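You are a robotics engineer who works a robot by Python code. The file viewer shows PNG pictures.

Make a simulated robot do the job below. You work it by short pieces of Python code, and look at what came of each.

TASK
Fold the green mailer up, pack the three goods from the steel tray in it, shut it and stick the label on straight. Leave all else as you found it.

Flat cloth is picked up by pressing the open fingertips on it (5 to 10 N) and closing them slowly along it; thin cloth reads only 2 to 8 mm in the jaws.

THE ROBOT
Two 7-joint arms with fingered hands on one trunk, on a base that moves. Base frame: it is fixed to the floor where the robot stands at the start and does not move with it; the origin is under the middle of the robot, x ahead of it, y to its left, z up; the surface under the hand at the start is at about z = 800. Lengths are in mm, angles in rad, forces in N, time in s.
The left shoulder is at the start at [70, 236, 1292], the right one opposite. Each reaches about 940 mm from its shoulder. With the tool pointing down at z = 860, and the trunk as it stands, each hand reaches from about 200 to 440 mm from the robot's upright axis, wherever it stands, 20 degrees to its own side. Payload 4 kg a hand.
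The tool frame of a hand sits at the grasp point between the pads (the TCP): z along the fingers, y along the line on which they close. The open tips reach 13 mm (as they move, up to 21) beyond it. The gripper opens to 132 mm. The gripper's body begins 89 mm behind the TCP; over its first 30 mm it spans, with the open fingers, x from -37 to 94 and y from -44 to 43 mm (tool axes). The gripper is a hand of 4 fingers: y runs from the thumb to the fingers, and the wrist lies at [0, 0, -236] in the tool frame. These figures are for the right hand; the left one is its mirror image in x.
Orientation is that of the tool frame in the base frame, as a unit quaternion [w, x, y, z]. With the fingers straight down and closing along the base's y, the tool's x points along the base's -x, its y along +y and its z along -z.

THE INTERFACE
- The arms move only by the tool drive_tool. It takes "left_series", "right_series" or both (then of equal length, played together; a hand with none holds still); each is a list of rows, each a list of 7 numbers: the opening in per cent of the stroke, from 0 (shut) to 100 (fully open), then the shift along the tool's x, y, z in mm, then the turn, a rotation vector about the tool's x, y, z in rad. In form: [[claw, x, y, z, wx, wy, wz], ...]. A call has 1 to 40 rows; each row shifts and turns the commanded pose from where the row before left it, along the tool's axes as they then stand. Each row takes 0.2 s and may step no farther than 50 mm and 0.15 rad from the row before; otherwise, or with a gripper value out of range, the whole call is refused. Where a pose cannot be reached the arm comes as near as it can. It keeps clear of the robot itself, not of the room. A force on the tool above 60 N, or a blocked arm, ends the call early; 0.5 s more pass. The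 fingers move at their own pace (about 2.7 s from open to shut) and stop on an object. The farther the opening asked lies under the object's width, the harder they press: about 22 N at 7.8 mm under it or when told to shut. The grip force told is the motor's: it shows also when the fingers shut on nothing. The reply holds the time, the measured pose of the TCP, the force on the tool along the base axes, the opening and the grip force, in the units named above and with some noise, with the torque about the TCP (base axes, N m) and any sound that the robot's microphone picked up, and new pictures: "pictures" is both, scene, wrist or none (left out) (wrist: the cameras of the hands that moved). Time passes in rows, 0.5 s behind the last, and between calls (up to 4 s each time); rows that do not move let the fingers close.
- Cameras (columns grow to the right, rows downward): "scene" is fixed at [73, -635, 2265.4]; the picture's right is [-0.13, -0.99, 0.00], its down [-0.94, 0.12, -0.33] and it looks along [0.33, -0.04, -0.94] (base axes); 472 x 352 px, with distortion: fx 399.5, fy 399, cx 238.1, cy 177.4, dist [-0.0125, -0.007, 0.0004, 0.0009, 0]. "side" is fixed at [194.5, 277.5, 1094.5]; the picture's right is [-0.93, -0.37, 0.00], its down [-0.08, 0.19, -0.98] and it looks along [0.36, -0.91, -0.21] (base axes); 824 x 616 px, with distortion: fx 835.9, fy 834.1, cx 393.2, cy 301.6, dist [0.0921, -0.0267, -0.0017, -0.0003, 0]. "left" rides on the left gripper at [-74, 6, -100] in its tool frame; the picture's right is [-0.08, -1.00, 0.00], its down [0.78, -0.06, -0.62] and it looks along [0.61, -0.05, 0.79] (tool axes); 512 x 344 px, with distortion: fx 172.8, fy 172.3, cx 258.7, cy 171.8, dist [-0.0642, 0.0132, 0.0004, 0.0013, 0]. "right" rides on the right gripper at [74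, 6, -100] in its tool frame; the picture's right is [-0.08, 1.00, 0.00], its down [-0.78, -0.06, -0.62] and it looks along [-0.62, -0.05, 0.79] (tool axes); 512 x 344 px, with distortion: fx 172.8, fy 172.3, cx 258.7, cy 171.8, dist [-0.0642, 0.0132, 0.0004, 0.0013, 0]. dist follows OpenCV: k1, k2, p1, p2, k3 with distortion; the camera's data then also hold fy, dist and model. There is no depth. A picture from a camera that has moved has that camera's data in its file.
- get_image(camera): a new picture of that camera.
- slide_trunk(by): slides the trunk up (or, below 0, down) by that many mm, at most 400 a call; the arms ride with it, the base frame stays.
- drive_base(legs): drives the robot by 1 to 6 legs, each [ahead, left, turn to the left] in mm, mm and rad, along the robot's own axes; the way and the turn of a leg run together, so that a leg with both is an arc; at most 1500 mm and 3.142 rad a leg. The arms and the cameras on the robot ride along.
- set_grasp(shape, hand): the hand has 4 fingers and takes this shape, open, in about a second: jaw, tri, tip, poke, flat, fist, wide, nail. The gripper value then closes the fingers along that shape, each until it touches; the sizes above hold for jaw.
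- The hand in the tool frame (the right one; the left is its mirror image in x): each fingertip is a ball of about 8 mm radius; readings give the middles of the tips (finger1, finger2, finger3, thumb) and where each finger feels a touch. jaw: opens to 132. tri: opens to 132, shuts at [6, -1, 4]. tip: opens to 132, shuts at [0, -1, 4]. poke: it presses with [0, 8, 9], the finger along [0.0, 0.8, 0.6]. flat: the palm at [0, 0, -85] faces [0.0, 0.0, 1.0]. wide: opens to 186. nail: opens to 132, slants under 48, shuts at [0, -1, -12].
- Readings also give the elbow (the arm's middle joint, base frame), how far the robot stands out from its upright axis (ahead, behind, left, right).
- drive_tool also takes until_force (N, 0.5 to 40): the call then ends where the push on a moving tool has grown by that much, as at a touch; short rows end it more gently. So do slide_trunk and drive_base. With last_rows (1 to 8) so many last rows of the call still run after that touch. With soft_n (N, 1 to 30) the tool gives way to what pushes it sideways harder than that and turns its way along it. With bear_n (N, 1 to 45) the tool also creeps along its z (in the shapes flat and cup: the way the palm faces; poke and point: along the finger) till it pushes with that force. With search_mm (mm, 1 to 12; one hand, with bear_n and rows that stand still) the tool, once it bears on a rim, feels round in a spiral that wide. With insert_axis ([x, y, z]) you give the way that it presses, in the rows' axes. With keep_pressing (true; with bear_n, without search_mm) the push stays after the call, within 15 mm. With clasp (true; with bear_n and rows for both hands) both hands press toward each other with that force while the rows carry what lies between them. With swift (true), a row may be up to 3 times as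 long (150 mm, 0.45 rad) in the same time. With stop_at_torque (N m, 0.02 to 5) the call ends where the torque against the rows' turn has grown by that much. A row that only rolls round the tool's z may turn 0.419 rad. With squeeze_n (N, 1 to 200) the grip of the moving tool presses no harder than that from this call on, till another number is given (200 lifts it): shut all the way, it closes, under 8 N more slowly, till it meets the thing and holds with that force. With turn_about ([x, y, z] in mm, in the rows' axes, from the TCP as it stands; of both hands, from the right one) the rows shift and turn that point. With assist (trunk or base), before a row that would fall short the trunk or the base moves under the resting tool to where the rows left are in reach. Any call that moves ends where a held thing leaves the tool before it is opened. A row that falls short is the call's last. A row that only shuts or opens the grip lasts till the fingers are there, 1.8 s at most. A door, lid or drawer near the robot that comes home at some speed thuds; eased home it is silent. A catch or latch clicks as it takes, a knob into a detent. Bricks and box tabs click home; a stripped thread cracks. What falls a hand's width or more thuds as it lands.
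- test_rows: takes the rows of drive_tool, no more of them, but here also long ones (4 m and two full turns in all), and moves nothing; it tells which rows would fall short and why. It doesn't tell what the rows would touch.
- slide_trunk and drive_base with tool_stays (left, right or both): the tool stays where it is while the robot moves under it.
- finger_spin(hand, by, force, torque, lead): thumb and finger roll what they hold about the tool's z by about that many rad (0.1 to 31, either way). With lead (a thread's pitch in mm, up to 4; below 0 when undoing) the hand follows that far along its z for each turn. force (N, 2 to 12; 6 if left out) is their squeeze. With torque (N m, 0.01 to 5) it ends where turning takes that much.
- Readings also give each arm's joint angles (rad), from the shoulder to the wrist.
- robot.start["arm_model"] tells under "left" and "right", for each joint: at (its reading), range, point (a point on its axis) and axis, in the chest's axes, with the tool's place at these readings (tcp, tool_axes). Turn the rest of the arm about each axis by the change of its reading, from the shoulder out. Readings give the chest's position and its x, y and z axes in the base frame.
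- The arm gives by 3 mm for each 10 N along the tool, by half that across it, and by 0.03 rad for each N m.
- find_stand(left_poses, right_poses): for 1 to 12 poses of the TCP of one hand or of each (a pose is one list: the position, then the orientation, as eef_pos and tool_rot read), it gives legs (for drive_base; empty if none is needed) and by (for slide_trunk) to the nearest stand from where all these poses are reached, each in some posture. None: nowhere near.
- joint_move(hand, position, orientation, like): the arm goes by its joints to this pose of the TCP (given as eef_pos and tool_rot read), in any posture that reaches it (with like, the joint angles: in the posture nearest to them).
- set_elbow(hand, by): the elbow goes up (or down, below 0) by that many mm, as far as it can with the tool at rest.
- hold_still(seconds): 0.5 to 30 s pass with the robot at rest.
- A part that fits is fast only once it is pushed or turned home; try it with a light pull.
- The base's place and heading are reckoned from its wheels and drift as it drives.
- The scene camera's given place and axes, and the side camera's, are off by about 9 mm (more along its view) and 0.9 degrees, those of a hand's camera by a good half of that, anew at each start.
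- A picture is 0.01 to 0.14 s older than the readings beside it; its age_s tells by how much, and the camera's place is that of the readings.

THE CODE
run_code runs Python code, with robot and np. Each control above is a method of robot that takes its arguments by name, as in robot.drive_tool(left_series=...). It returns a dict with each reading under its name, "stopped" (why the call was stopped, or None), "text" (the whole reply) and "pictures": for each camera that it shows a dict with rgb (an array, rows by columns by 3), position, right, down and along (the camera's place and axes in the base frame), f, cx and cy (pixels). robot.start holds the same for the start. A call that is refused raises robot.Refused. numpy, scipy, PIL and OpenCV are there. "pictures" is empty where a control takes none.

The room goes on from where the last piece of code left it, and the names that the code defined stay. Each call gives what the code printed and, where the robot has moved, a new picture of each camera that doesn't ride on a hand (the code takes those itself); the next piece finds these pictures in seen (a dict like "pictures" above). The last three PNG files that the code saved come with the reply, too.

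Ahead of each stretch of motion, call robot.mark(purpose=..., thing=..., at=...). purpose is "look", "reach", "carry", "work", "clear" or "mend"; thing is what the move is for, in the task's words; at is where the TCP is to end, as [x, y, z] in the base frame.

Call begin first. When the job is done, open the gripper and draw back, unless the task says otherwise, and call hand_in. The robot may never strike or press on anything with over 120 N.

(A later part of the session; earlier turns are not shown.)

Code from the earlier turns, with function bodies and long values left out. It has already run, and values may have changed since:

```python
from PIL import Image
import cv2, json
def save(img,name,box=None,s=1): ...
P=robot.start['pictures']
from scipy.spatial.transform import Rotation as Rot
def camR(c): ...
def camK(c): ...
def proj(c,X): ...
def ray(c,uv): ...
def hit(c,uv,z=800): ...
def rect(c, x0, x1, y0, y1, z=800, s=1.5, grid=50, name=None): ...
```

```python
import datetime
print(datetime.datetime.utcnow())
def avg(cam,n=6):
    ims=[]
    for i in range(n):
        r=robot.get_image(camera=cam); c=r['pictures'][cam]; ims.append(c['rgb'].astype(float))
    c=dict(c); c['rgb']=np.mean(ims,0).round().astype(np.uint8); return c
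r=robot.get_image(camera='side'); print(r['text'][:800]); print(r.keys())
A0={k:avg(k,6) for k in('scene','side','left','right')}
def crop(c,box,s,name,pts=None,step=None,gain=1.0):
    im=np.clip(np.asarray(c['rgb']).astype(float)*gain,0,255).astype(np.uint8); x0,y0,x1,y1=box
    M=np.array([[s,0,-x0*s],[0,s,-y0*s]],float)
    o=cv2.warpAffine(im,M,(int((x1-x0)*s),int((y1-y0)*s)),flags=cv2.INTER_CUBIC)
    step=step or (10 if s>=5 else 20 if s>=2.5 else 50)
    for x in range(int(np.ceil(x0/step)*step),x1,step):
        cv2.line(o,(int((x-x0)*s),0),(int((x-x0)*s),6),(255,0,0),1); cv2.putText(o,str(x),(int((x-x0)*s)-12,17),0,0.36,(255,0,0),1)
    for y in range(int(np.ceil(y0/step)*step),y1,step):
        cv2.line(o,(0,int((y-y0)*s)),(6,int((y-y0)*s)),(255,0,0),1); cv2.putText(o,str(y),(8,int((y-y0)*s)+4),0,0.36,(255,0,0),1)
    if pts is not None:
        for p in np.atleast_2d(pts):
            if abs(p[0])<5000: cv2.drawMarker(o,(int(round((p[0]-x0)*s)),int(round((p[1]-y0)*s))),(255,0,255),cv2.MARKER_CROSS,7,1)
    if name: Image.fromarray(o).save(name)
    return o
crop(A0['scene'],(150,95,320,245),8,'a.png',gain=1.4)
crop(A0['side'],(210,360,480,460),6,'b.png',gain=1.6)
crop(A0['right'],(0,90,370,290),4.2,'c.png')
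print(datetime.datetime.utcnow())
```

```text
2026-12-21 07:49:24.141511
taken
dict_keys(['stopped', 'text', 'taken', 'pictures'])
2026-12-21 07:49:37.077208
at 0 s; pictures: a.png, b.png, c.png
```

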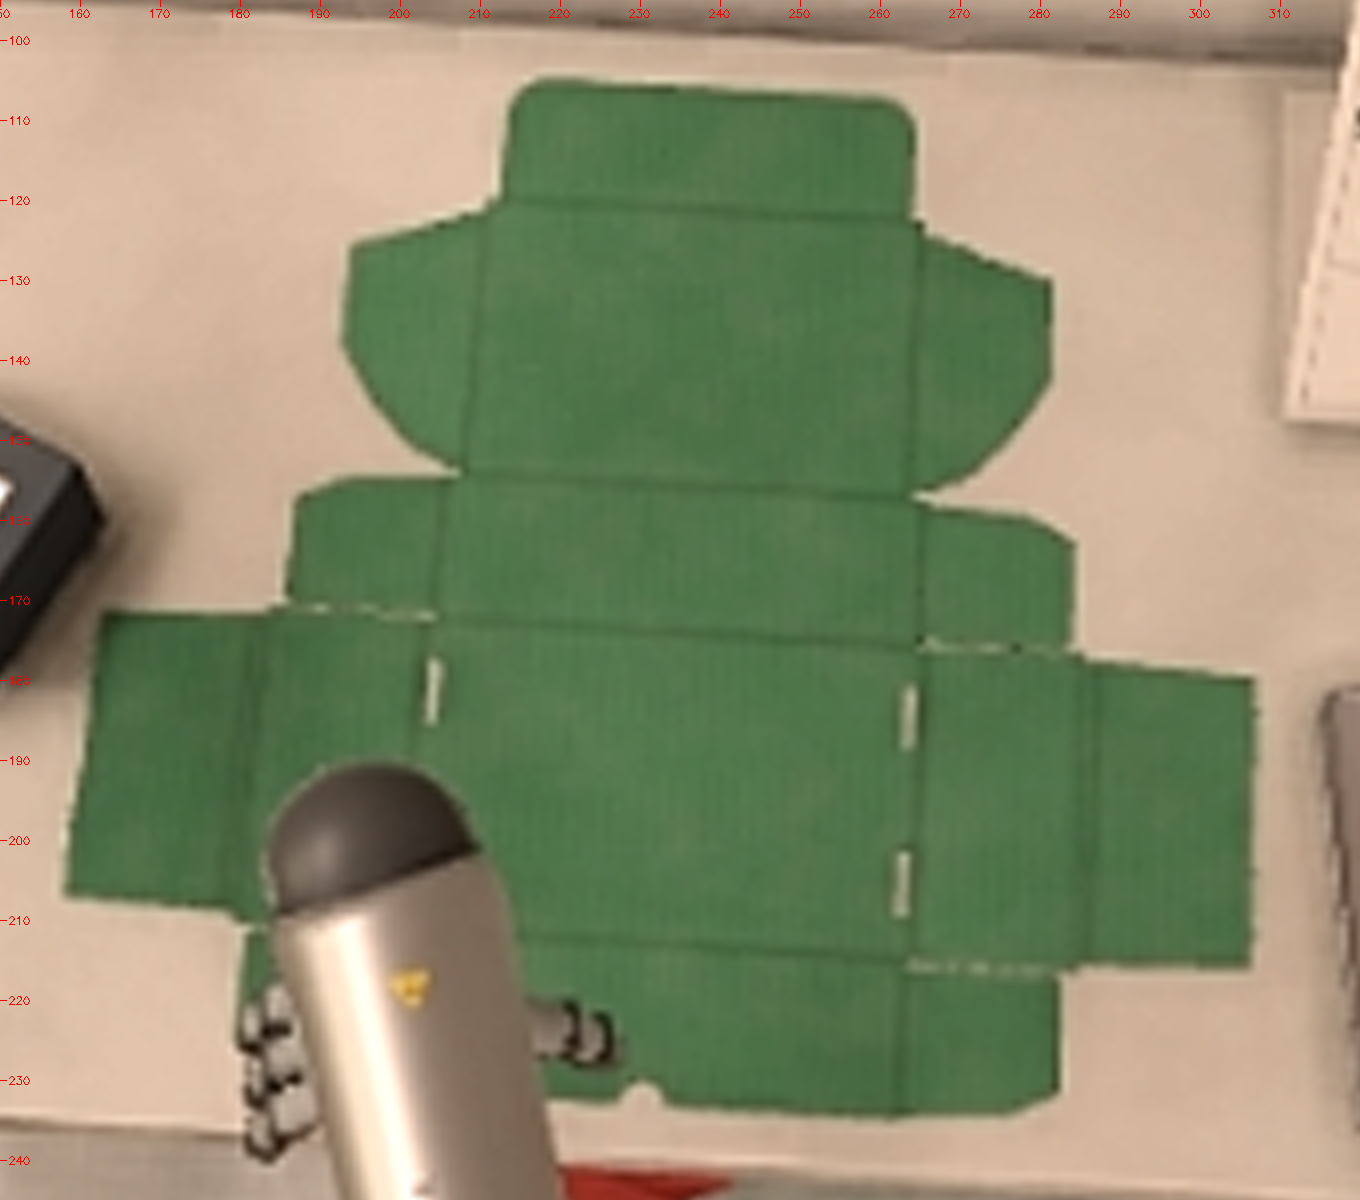

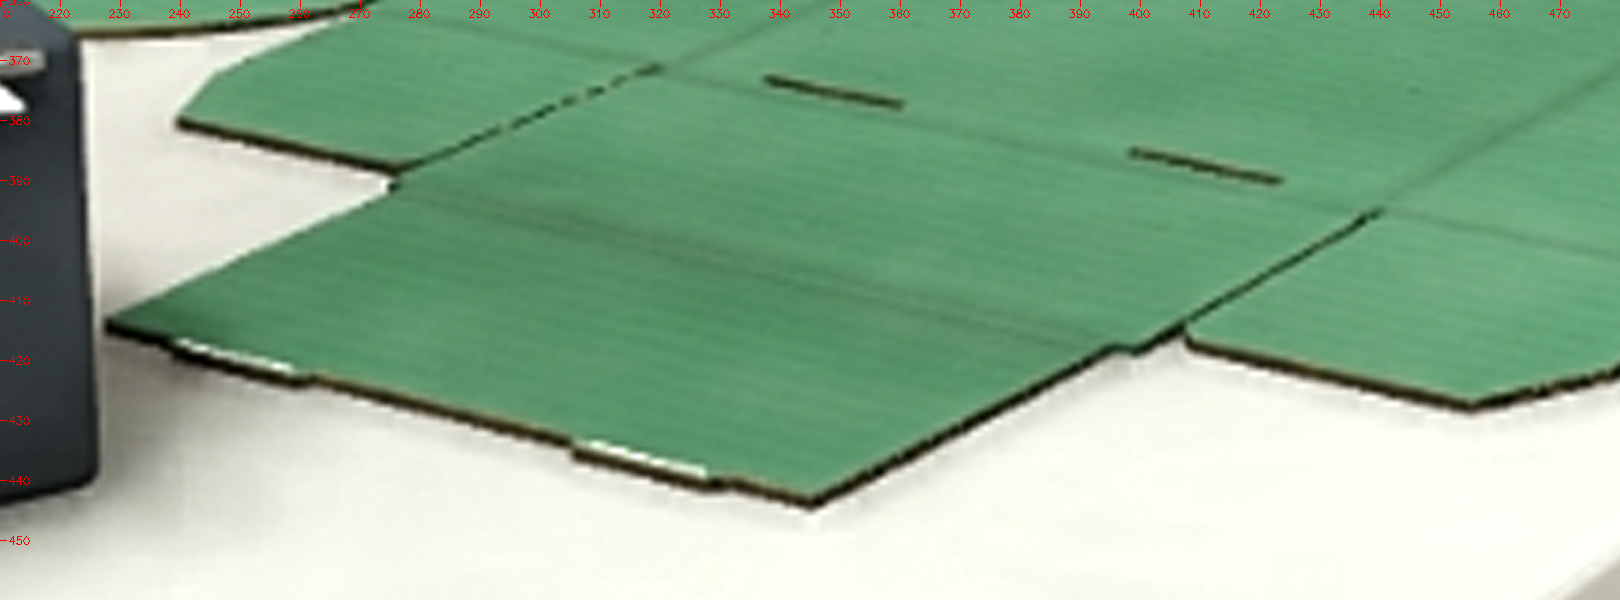

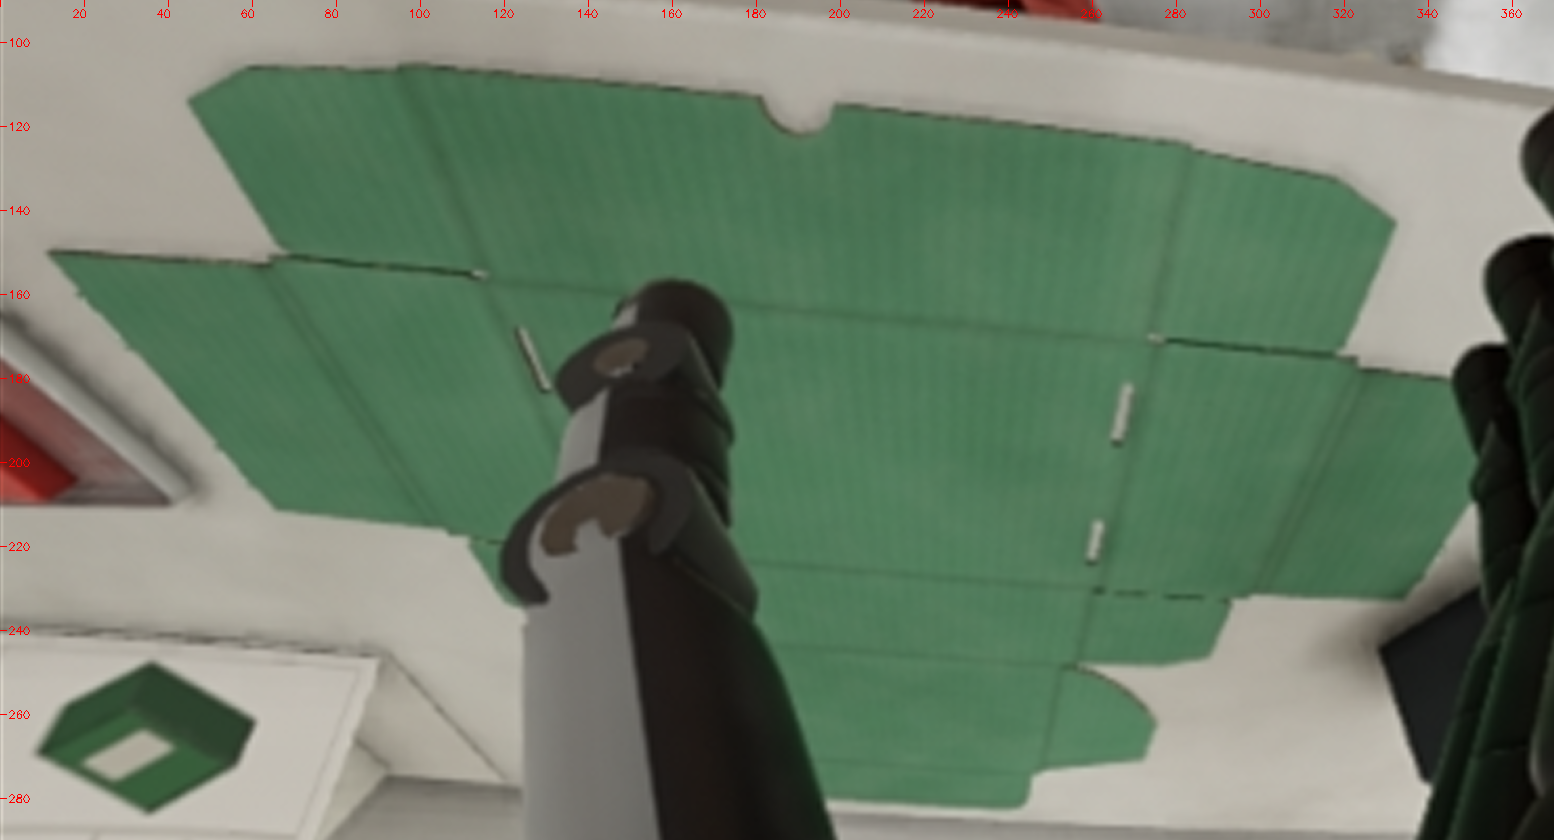

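```python
crop(A0['side'],(380,290,610,410),7,'a.png',gain=1.6)
crop(A0['side'],(140,290,400,390),6,'b.png',gain=1.6)
crop(A0['left'],(400,0,512,190),6,'c.png')
```

```text
at 0 s; pictures: a.png, b.png, c.png
```

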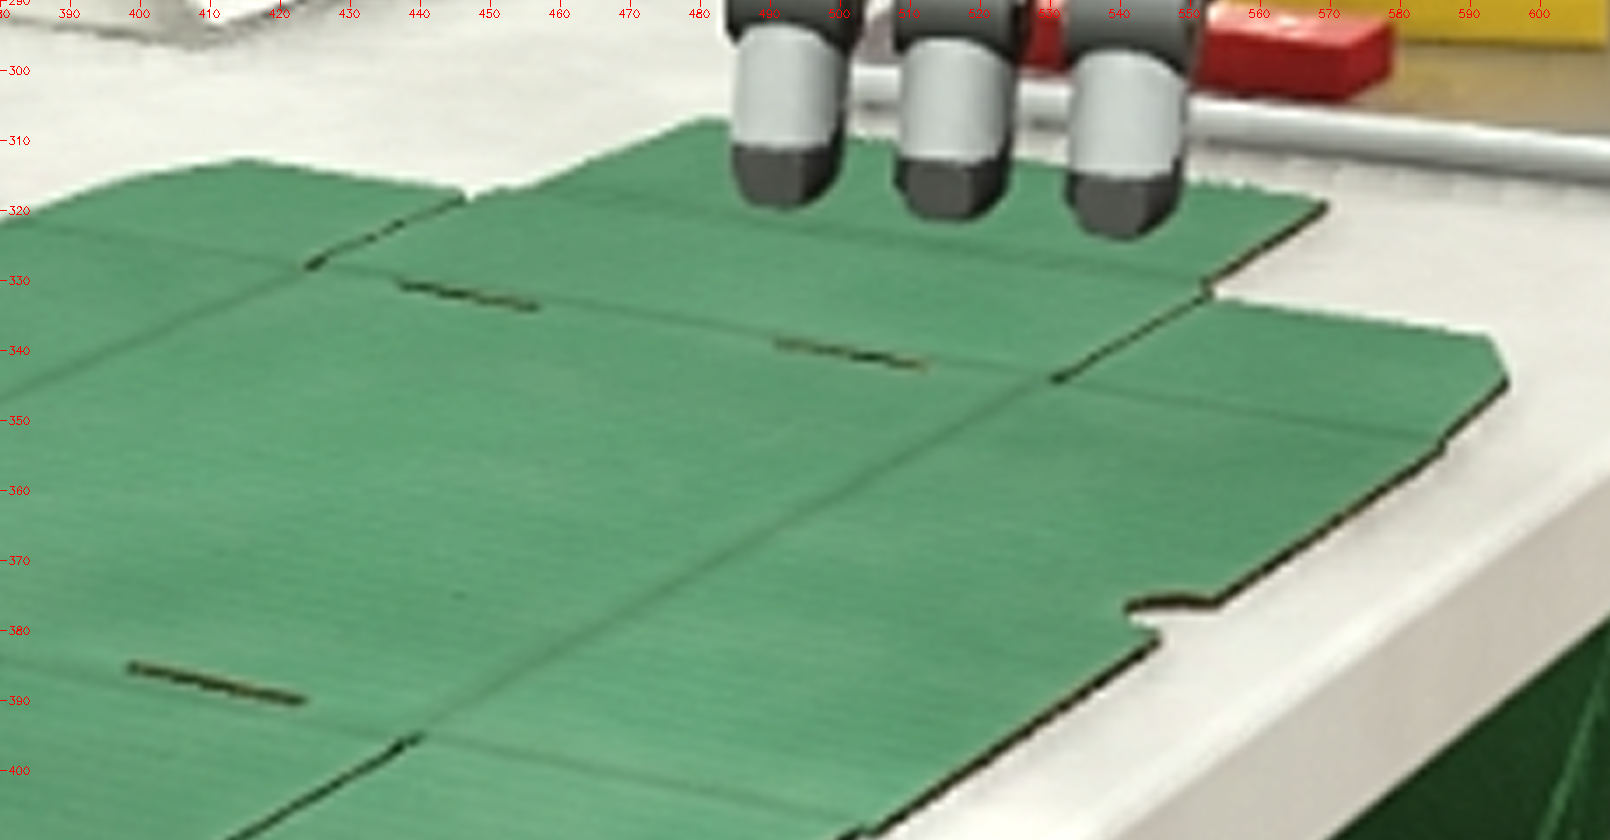

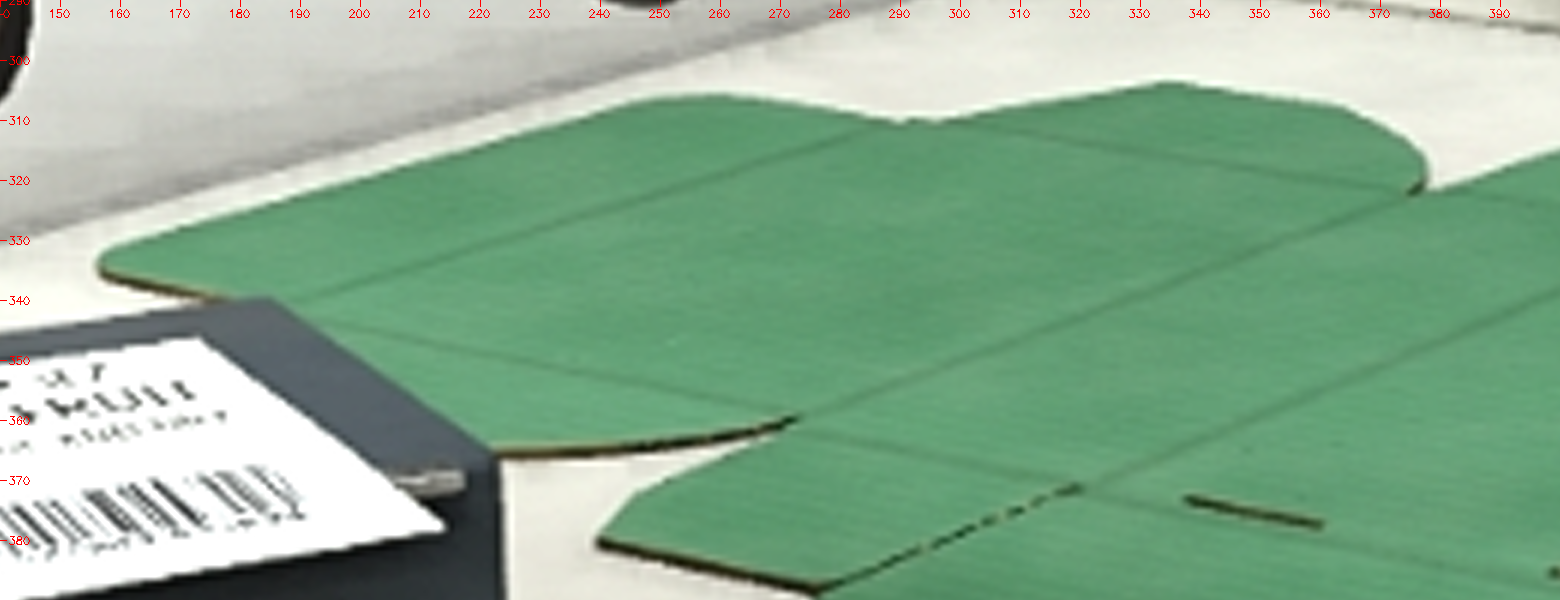

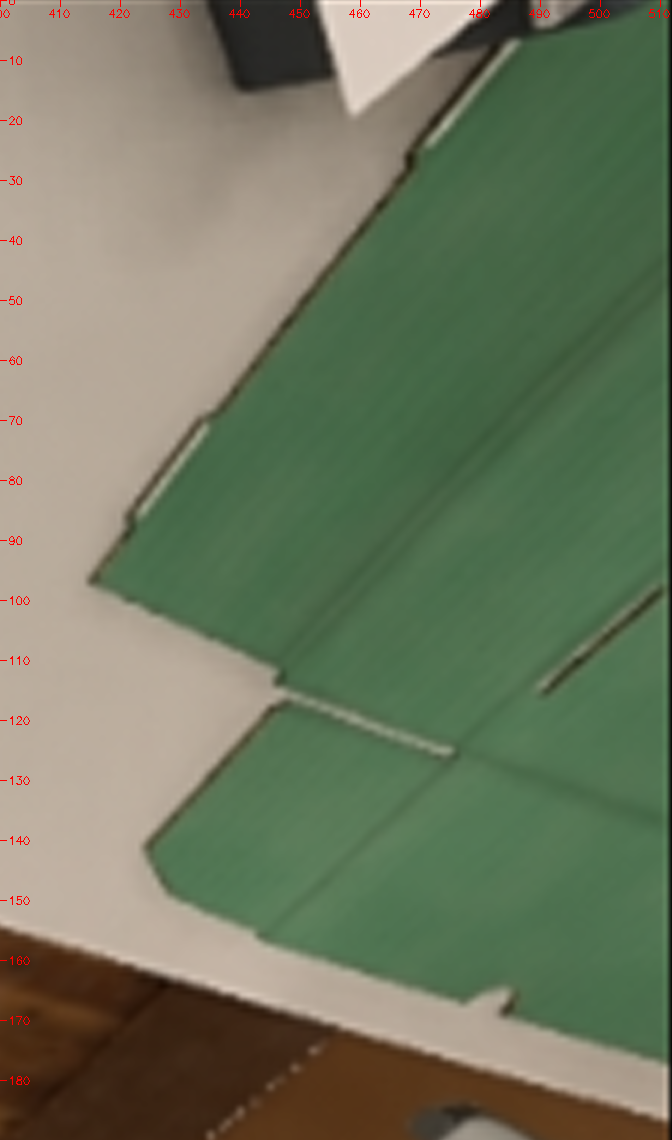

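```python
def q2R(q): return Rot.from_quat([q[1],q[2],q[3],q[0]]).as_matrix()
def R2q(R):
    q=Rot.from_matrix(R).as_quat(); return [q[3],q[0],q[1],q[2]]
def tips(r,h): return np.array(r[h+'_eef_pos'])+np.array(r[h+'_fingertips'])@q2R(r[h+'_tool_rot']).T
S=robot.start
T=np.r_[tips(S,'left'),tips(S,'right')]
print(T); print(proj(A0['side'],T)); print(proj(A0['scene'],T))
crop(A0['side'],(0,180,290,380),5,'a.png',pts=proj(A0['side'],T),gain=2)
crop(A0['side'],(470,190,580,335),8,'b.png',pts=proj(A0['side'],T),gain=2)
crop(A0['scene'],(0,160,240,250),6.5,'c.png',pts=proj(A0['scene'],T),gain=1.5)
```

```text
[[ 500.08955261  -16.3         995.25261045]
 [ 476.48999981  -15.7         995.49981   ]
 [ 453.49064581  -15.6         995.84580935]
 [ 476.19160041 -165.9         996.3004084 ]
 [ 348.58138567 -466.8         915.39283723]
 [ 372.08039768 -467.4         915.0988392 ]
 [ 394.17822089 -466.5         914.51044356]
 [ 371.78200007 -616.3         915.500036  ]]
[[ 21.3294508  337.57613103]
 [ 60.91855083 342.04658966]
 [101.74727998 346.10424471]
 [239.16125999 284.16982164]
 [539.06408472 323.53411242]
 [513.99908785 321.51043511]
 [490.58771755 320.30639998]
 [547.36771278 291.99684373]]
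[[ 35.81943106 206.75916503]
 [ 35.31959983 213.65607734]
 [ 34.96246866 220.43308244]
 [ 81.06794507 208.08461578]
 [178.71876178 239.43416909]
 [178.36377624 232.65715884]
 [177.62267612 226.42853915]
 [221.6206971  227.28917498]]
at 0 s; pictures: a.png, b.png, c.png
```

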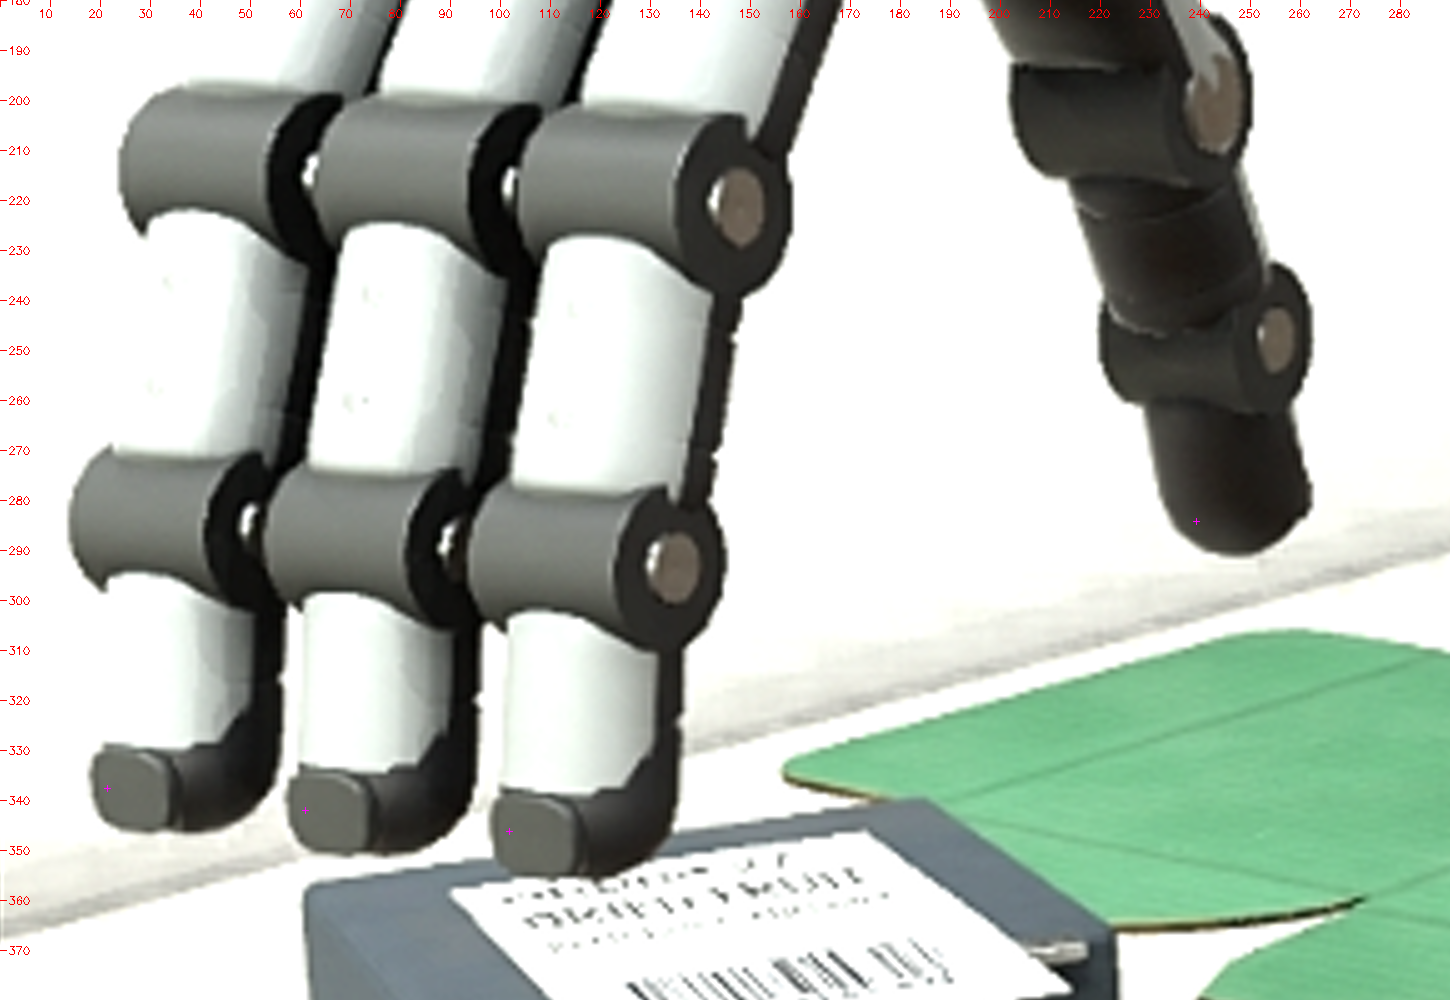

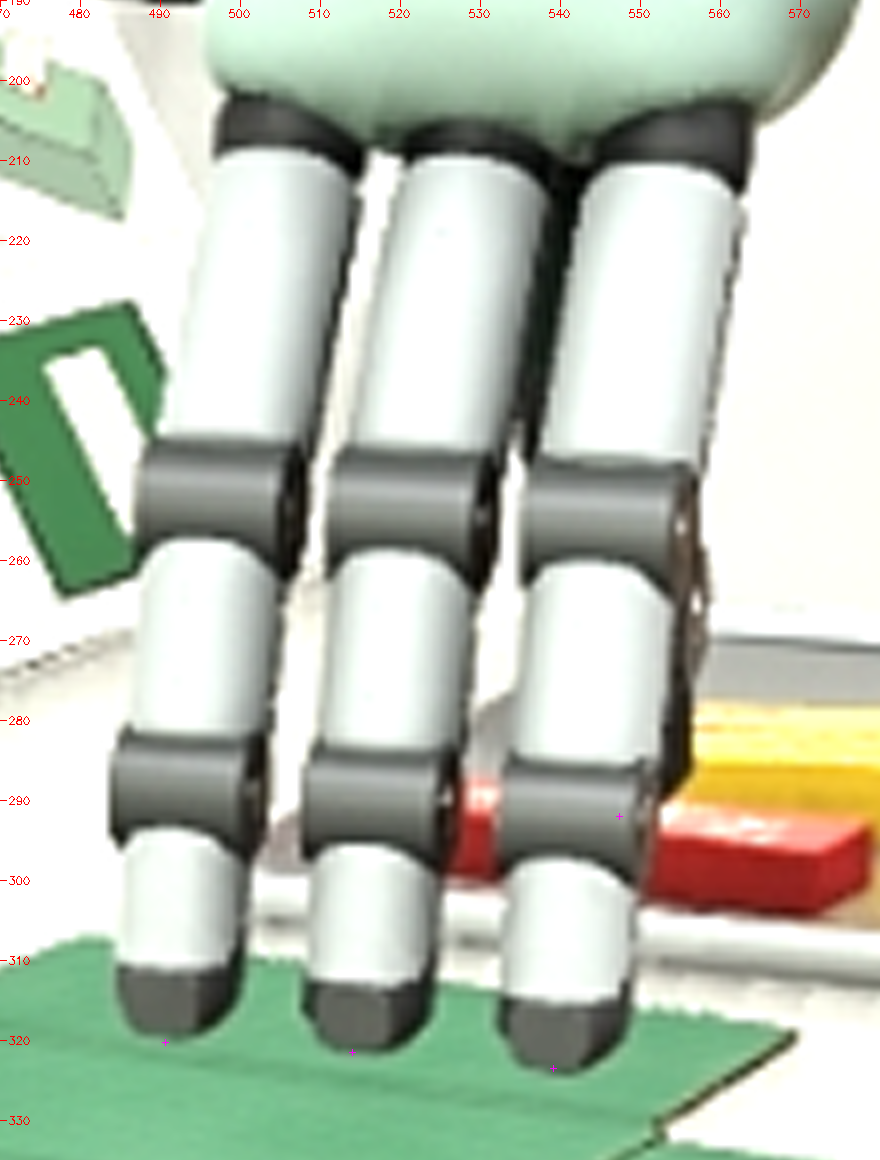

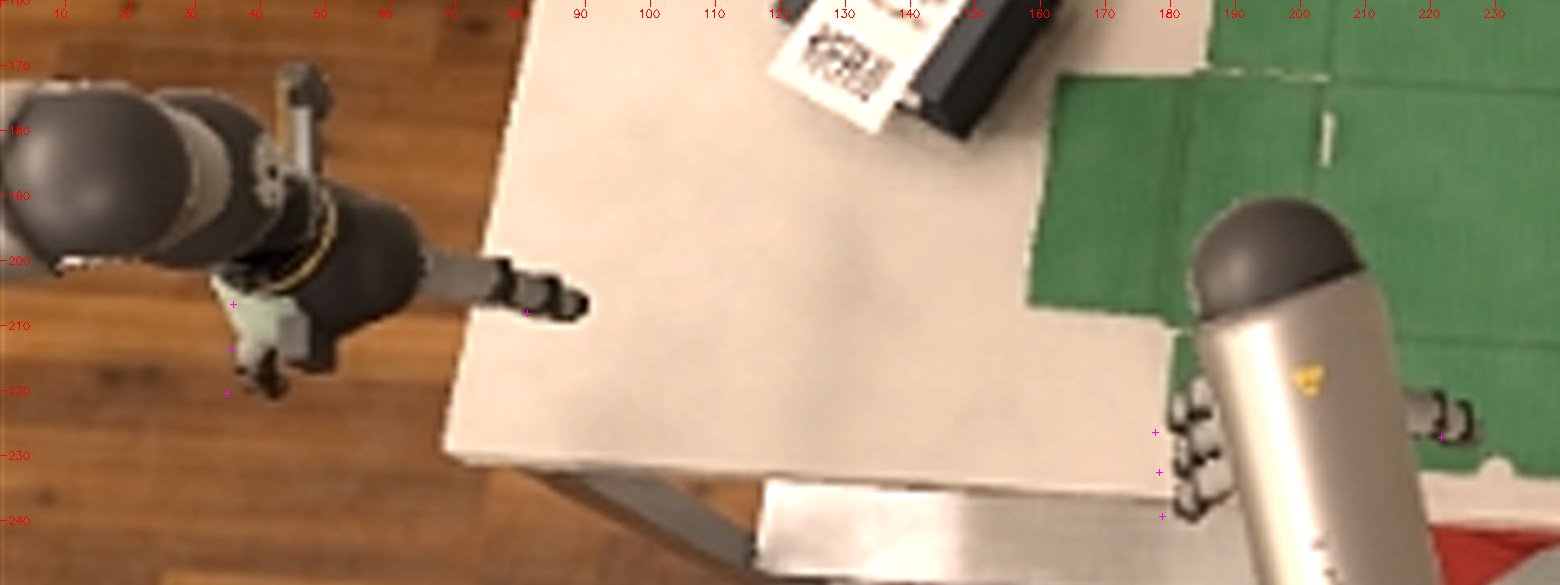

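```python
from scipy.optimize import least_squares
np.set_printoptions(precision=2,suppress=True,linewidth=160)
obs={'scene':{'LBb':(204.4,177.1),'LBf':(203.9,185.6),'RBb':(263.75,180.25),'RBf':(263.5,188.75),'RFb':(262.9,201.25),'RFf':(262.6,209.6),
 'LIb':(162.9,171.6),'LIf':(157.9,206.6),'RIb':(307,179.75),'RIf':(306.4,216),'LD':(194,125.6),'RD':(281.6,130),'FRe':(282.5,231.5),'FWr':(262.5,234.75),'Nl':(227.6,232.8),'Nr':(233,233)},
'side':{'LBb':(337.5,373.0),'LBf':(360.5,377.3),'LFb':(398.3,385.1),'LFf':(423.5,390.0),'LIb':(227.7,413.2),'LIf':(345.3,442.8),'FLe':(455.3,427.2),
 'RBb':(436.9,330.5),'RBf':(457.1,333.9),'RFb':(490.7,338.8),'RFf':(512.6,342.5),'RIf':(569.9,319),'RIb':(480.7,306.9),'Nr':(553.9,375.7),'Nl':(545.7,381.0),'FRe':(592.9,338.1),'FWr':(586.1,353.9),'RD':(334.7,303.7)},
'right':{'RFf':(124,167.9),'RFb':(130.2,183.1),'LFf':(268.6,181.4),'LFb':(266,196),'LBf':(261.4,214),'LBb':(259.8,224.3),'RIf':(11.4,149.8),'RIb':(65.5,211.4),'LIb':(334.8,232.4),
 'Nr':(181.2,112.9),'Nl':(198.6,114.5),'FRe':(44.5,113.8),'FLe':(332.4,142.9),'LD':(272.1,271),'FWr':(95,105.5),'FWl':(283.3,124.5)},
'left':{'LIf':(415.5,96.7),'LFf':(490,115),'FLe':(424.5,141.2),'FWl':(443,156.2),'Nl':(477.5,167.2),'Nr':(484.3,168.8)}}
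known={'side':[(T[0],(39,329.5),1.5),(T[1],(78.5,334.5),1.5),(T[2],(118.5,339),1.5),(T[3],(246,278),1.5),(T[4],(540.8,315.9),1),(T[5],(516.3,313.3),1),(T[6],(492.6,311.3),1)],
 'scene':[(T[3],(88,206.8),.8),(T[7],(226,224.8),1.2),(T[4],(183.5,237.3),1.2)]}
def adj(c,d):
    c=dict(c); R=camR(c); R2=Rot.from_rotvec(d[3:6]).as_matrix()@R
    c['position']=np.asarray(c['position'])+R.T@d[:3]; c['right'],c['down'],c['along']=R2; return c
names=sorted({n for o in obs.values() for n in o}); cams=list(obs)
slots=[n for n in names if n[:2] in('LB','LF','RB','RF')]
X0=np.array([hit(A0['scene'] if n in obs['scene'] else A0['right'],(obs['scene'] if n in obs['scene'] else obs['right'])[n],803)[0] for n in names])
def unpack(p): return p[:24].reshape(4,6),p[24],p[25:].reshape(-1,3)
def res(p):
    D,z,X=unpack(p); r=[]
    for i,k in enumerate(cams):
        c=adj(A0[k],D[i]); sp,sr=((6,.009) if i<2 else (3,.006))
        r+=list(D[i,:3]/np.array([sp,sp,sp*1.5]))+list(D[i,3:]/sr)
        for n,uv in obs[k].items(): r+=list((proj(c,X[names.index(n)])[0]-uv)/0.4)
        for Xk,uv,s in known.get(k,[]): r+=list((proj(c,Xk)[0]-uv)/s)
    for n in slots: r.append((X[names.index(n),2]-z)/0.2)
    for n in names: 
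        if n not in slots: r.append((X[names.index(n),2]-z)/8)
    return np.array(r)
sol=least_squares(res,np.r_[np.zeros(24),803,X0.ravel()],x_scale='jac')
D,z,X=unpack(sol.x); print(sol.cost,len(sol.fun)-len(sol.x),z); print(D*[1,1,1,57,57,57])
cov=np.linalg.inv(sol.jac.T@sol.jac); print('sd z',cov[24,24]**.5, np.diag(cov)[25:28]**.5)
CAL=dict(zip(cams,D))
pt=dict(zip(names,X))
c0=np.mean([pt[n] for n in slots],0)
dl=np.mean([pt['L'+n[1:]]-pt['R'+n[1:]] for n in slots if n[0]=='L'],0); th=np.arctan2(-dl[0],dl[1]); print('centre',c0,'theta',th,np.degrees(th))
Rb=Rot.from_rotvec([0,0,th]).as_matrix()
for n in names: print(n,pt[n],(pt[n]-c0)@Rb)
```

```text
22.93564720840756 91 805.3674160930706
[[ -2.29   1.05 -10.82   0.12   0.59  -0.02]
 [ -6.1   -0.97  -8.6    0.61  -0.22  -0.04]
 [  1.71   0.49   1.94  -0.39  -0.51   0.37]
 [  4.07   3.67  -7.02  -0.25  -0.01  -0.41]]
sd z 1.1276249204402649 [0.83 1.68 0.99]
centre [ 520.28 -654.62  805.37] theta -0.19029448948021221 -10.903071111812803
FLe [ 420.98 -439.08  804.43] [-138.28  192.87   -0.93]
FRe [ 348.71 -818.49  805.34] [-137.48 -193.36   -0.03]
FWl [ 390.18 -508.03  803.64] [-155.48  119.34   -1.73]
FWr [ 345.54 -743.86  803.92] [-154.71 -120.68   -1.45]
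LBb [ 599.04 -551.71  805.37] [ 57.87 115.96   0.  ]
LBf [ 567.19 -546.32  805.35] [ 25.58 115.22  -0.01]
LD [ 827.04 -530.68  806.15] [277.77 179.73   0.79]
LFb [ 517.4  -535.96  805.39] [-25.27 115.98   0.02]
LFf [ 485.11 -529.65  805.34] [-58.18 116.06  -0.03]
LIb [ 643.39 -390.45  805.41] [ 70.92 282.69   0.04]
LIf [ 502.26 -364.06  804.79] [-72.65 281.9   -0.57]
Nl [ 369.37 -614.49  804.4 ] [-155.78   10.87   -0.96]
Nr [ 365.01 -635.76  804.91] [-156.03  -10.85   -0.46]
RBb [ 554.88 -779.72  805.38] [  57.63 -116.3     0.01]
RBf [ 523.14 -772.87  805.36] [  25.18 -115.57   -0.01]
RD [ 760.72 -882.7   804.96] [ 279.24 -178.48   -0.4 ]
RFb [ 473.49 -763.69  805.39] [ -25.32 -115.95    0.02]
RFf [ 442.   -757.06  805.36] [ -57.49 -115.39   -0.01]
RIb [ 538.73 -946.27  805.12] [  73.28 -282.9    -0.24]
RIf [ 396.08 -917.77  804.87] [ -72.19 -281.89   -0.5 ]
at 0 s; pictures: none, as the robot has not moved
```

```python
def cal(c,k): return adj(c,CAL[k])
def planeview(c,O,ex,ey,xr,yr,s=2,name=None,grid=20,gain=1.0):
    # picture: up = ex, right = -ey
    O=np.asarray(O,float);ex=np.asarray(ex,float);ey=np.asarray(ey,float)
    (x0,x1),(y0,y1)=xr,yr; H=int((x1-x0)*s); W=int((y1-y0)*s)
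    X,Y=np.meshgrid(x1-np.arange(H)/s,y1-np.arange(W)/s,indexing='ij')
    uv=proj(c,O+X.reshape(-1,1)*ex+Y.reshape(-1,1)*ey).reshape(H,W,2).astype(np.float32)
    im=cv2.remap(np.clip(np.asarray(c['rgb'])*float(gain),0,255).astype(np.uint8),uv[...,0],uv[...,1],cv2.INTER_CUBIC)
    if grid:
        for x in np.arange(np.ceil(x0/grid)*grid,x1,grid):
            r=int(round((x1-x)*s)); cv2.putText(im,str(int(x)),(2,r+4),0,0.36,(255,0,0),1)
            for y in np.arange(np.ceil(y0/grid)*grid,y1,grid):
                cc=int(round((y1-y)*s)); cv2.circle(im,(cc,r),1,(255,0,0),-1)
        for y in np.arange(np.ceil(y0/grid)*grid,y1,grid):
            cc=int(round((y1-y)*s)); cv2.putText(im,str(int(y)),(cc-12,12),0,0.33,(255,0,0),1)
    if name: Image.fromarray(im).save(name)
    return im
B0=c0.copy()
planeview(cal(A0['scene'],'scene'),B0,Rb[:,0],Rb[:,1],(-220,440),(-320,320),2,'a.png',gain=1.5)
planeview(cal(A0['side'],'side'),B0,Rb[:,0],Rb[:,1],(-200,400),(-320,320),2,'b.png',gain=1.5)
planeview(cal(A0['right'],'right'),B0,Rb[:,0],Rb[:,1],(-200,180),(-100,300),3.4,'c.png',gain=1.2)
```

```text
at 0 s; pictures: a.png, b.png, c.png
```

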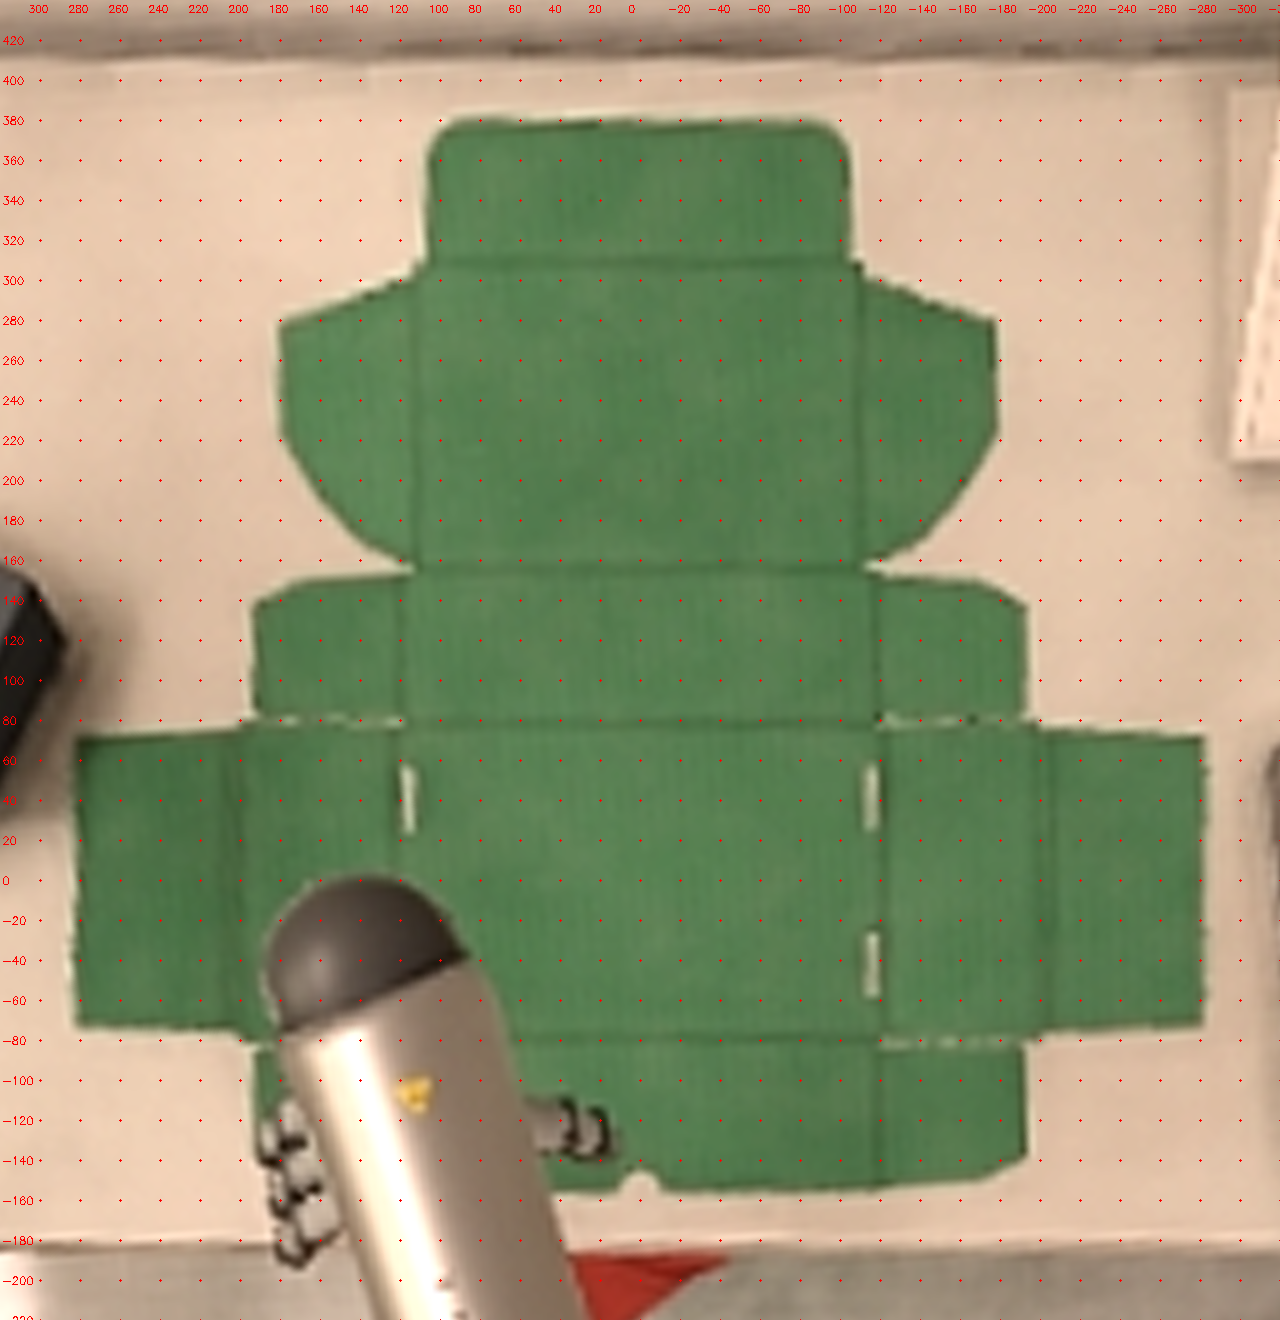

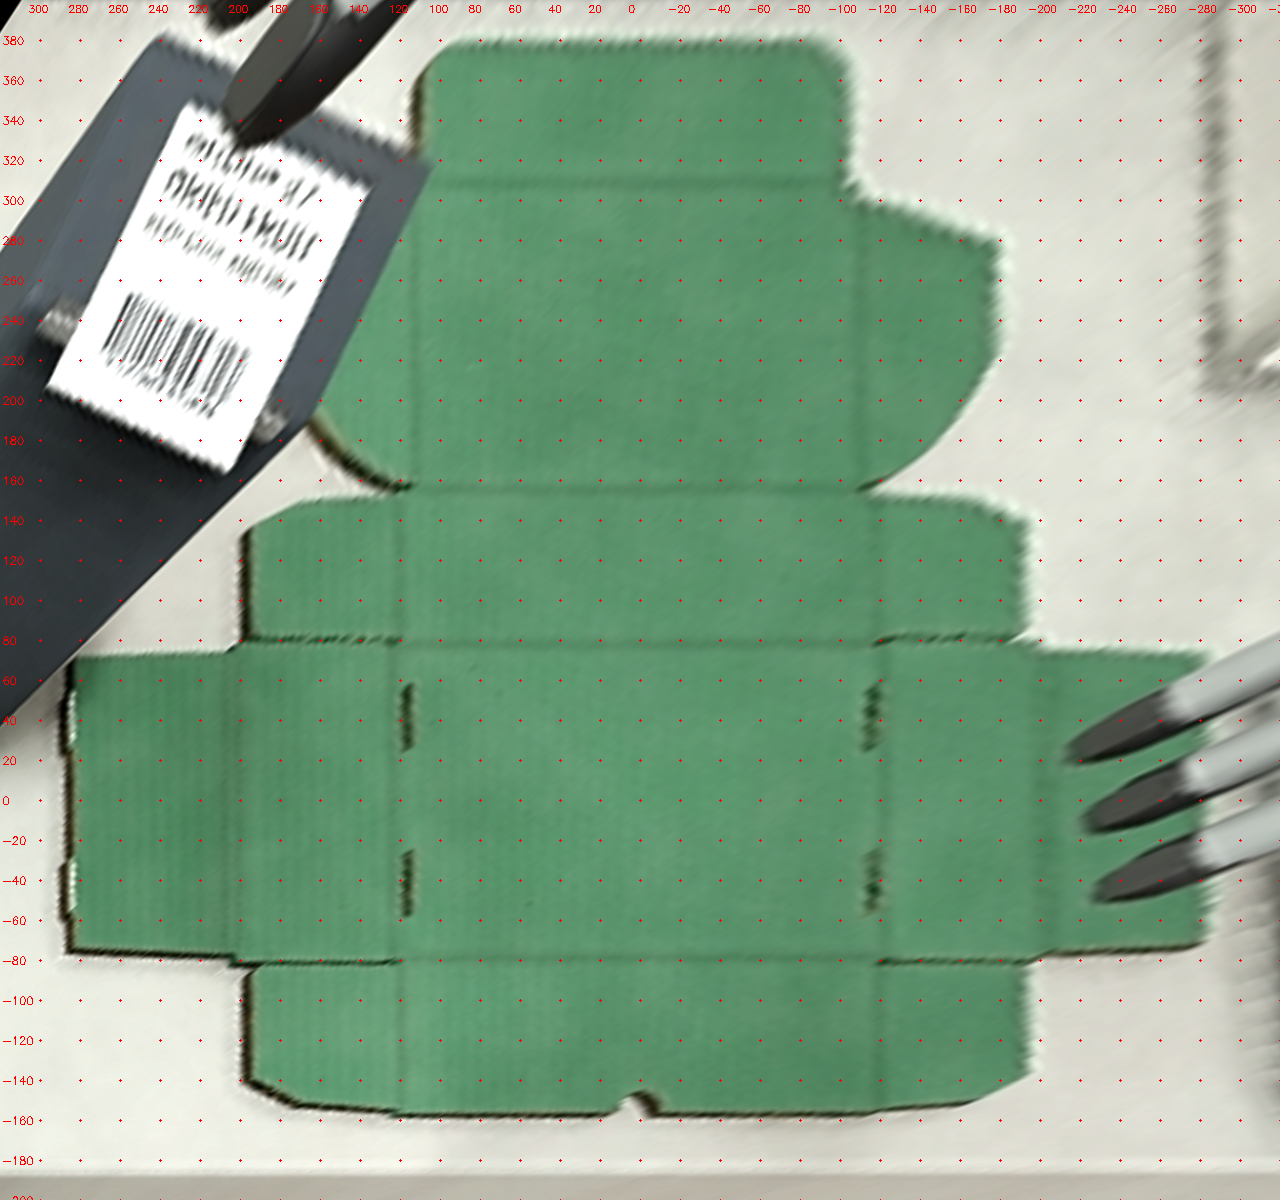

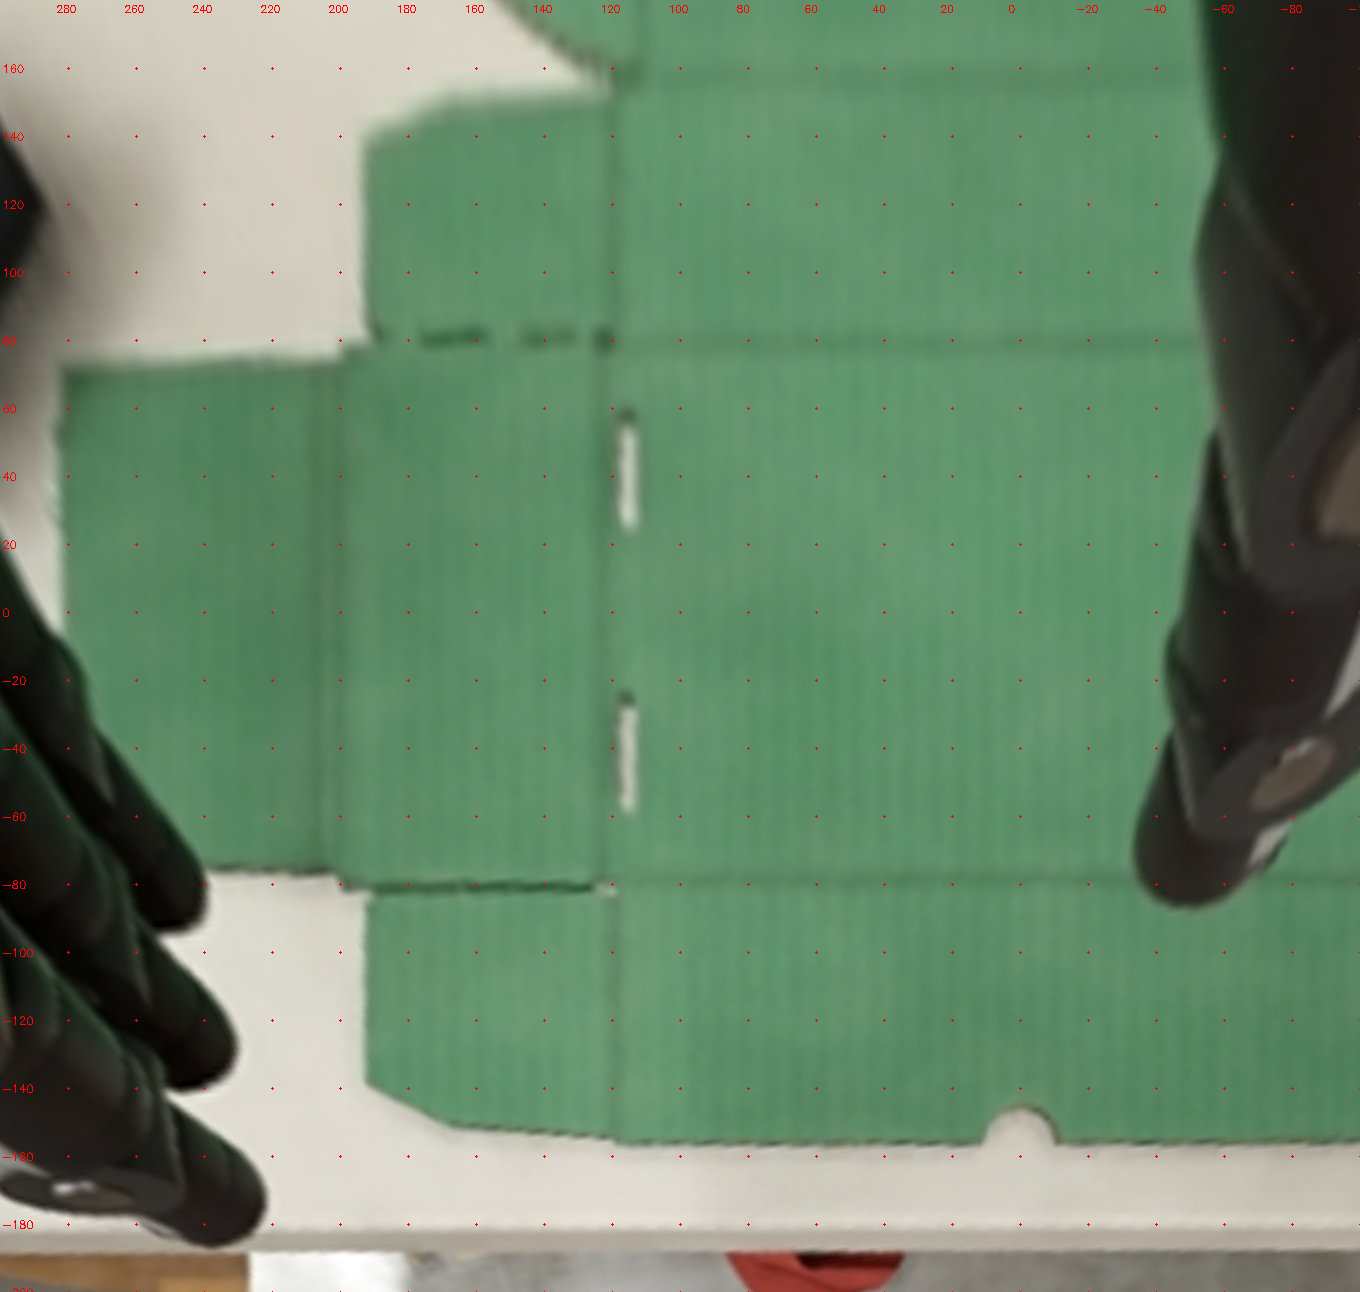

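```python
sc=cal(A0['scene'],'scene'); sd=cal(A0['side'],'side')
planeview(sc,B0,Rb[:,0],Rb[:,1],(-500,480),(-800,900),0.95,'a.png',grid=100,gain=1.3)
def tri(L):
    A=np.zeros((3,3));b=np.zeros(3)
    for c,uv in L:
        d=ray(c,uv)[0]; M=np.eye(3)-np.outer(d,d); A+=M; b+=M@np.asarray(c['position'])
    X=np.linalg.solve(A,b); return X,[ (proj(c,X)[0]-uv).round(1).tolist() for c,uv in L]
def toB(X): return (np.asarray(X)-B0)@Rb
# card corners
cc={}
for n,a,b in (('TL',(300+205/9,70+88/9),(320+90/6,115+118/6)),('TR',(300+1283/9,70+147/9),(320+806/6,115+95/6)),('BL',(300+100/9,70+700/9),(320+543/6,115+1075/6))):
    X,e=tri([(sc,a),(sd,b)]); cc[n]=X; print(n,toB(X),e)
ey=cc['TL']-cc['TR']; ey/=np.linalg.norm(ey); ex=cc['TL']-cc['BL']; print(np.linalg.norm(ex),np.linalg.norm(cc['TL']-cc['TR'])); ex-=ey*(ex@ey); ex/=np.linalg.norm(ex)
planeview(sc,cc['BL'],ex,ey,(-10,300),(-400,10),3.3,'b.png',grid=0,gain=1.3)
planeview(sd,cc['BL'],ex,ey,(-10,300),(-400,10),3.3,'c.png',grid=0,gain=1.3)
```

```text
TL [ 357.69 -295.45  258.39] [[-0.2, -0.4], [0.8, 0.4]]
TR [ 356.76 -712.19  258.41] [[-0.2, -0.3], [0.5, 0.2]]
BL [ 209.12 -297.16    1.32] [[-0.1, -0.3], [0.7, 0.3]]
296.92225530684425 416.73812151156955
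at 0 s; pictures: a.png, b.png, c.png
```

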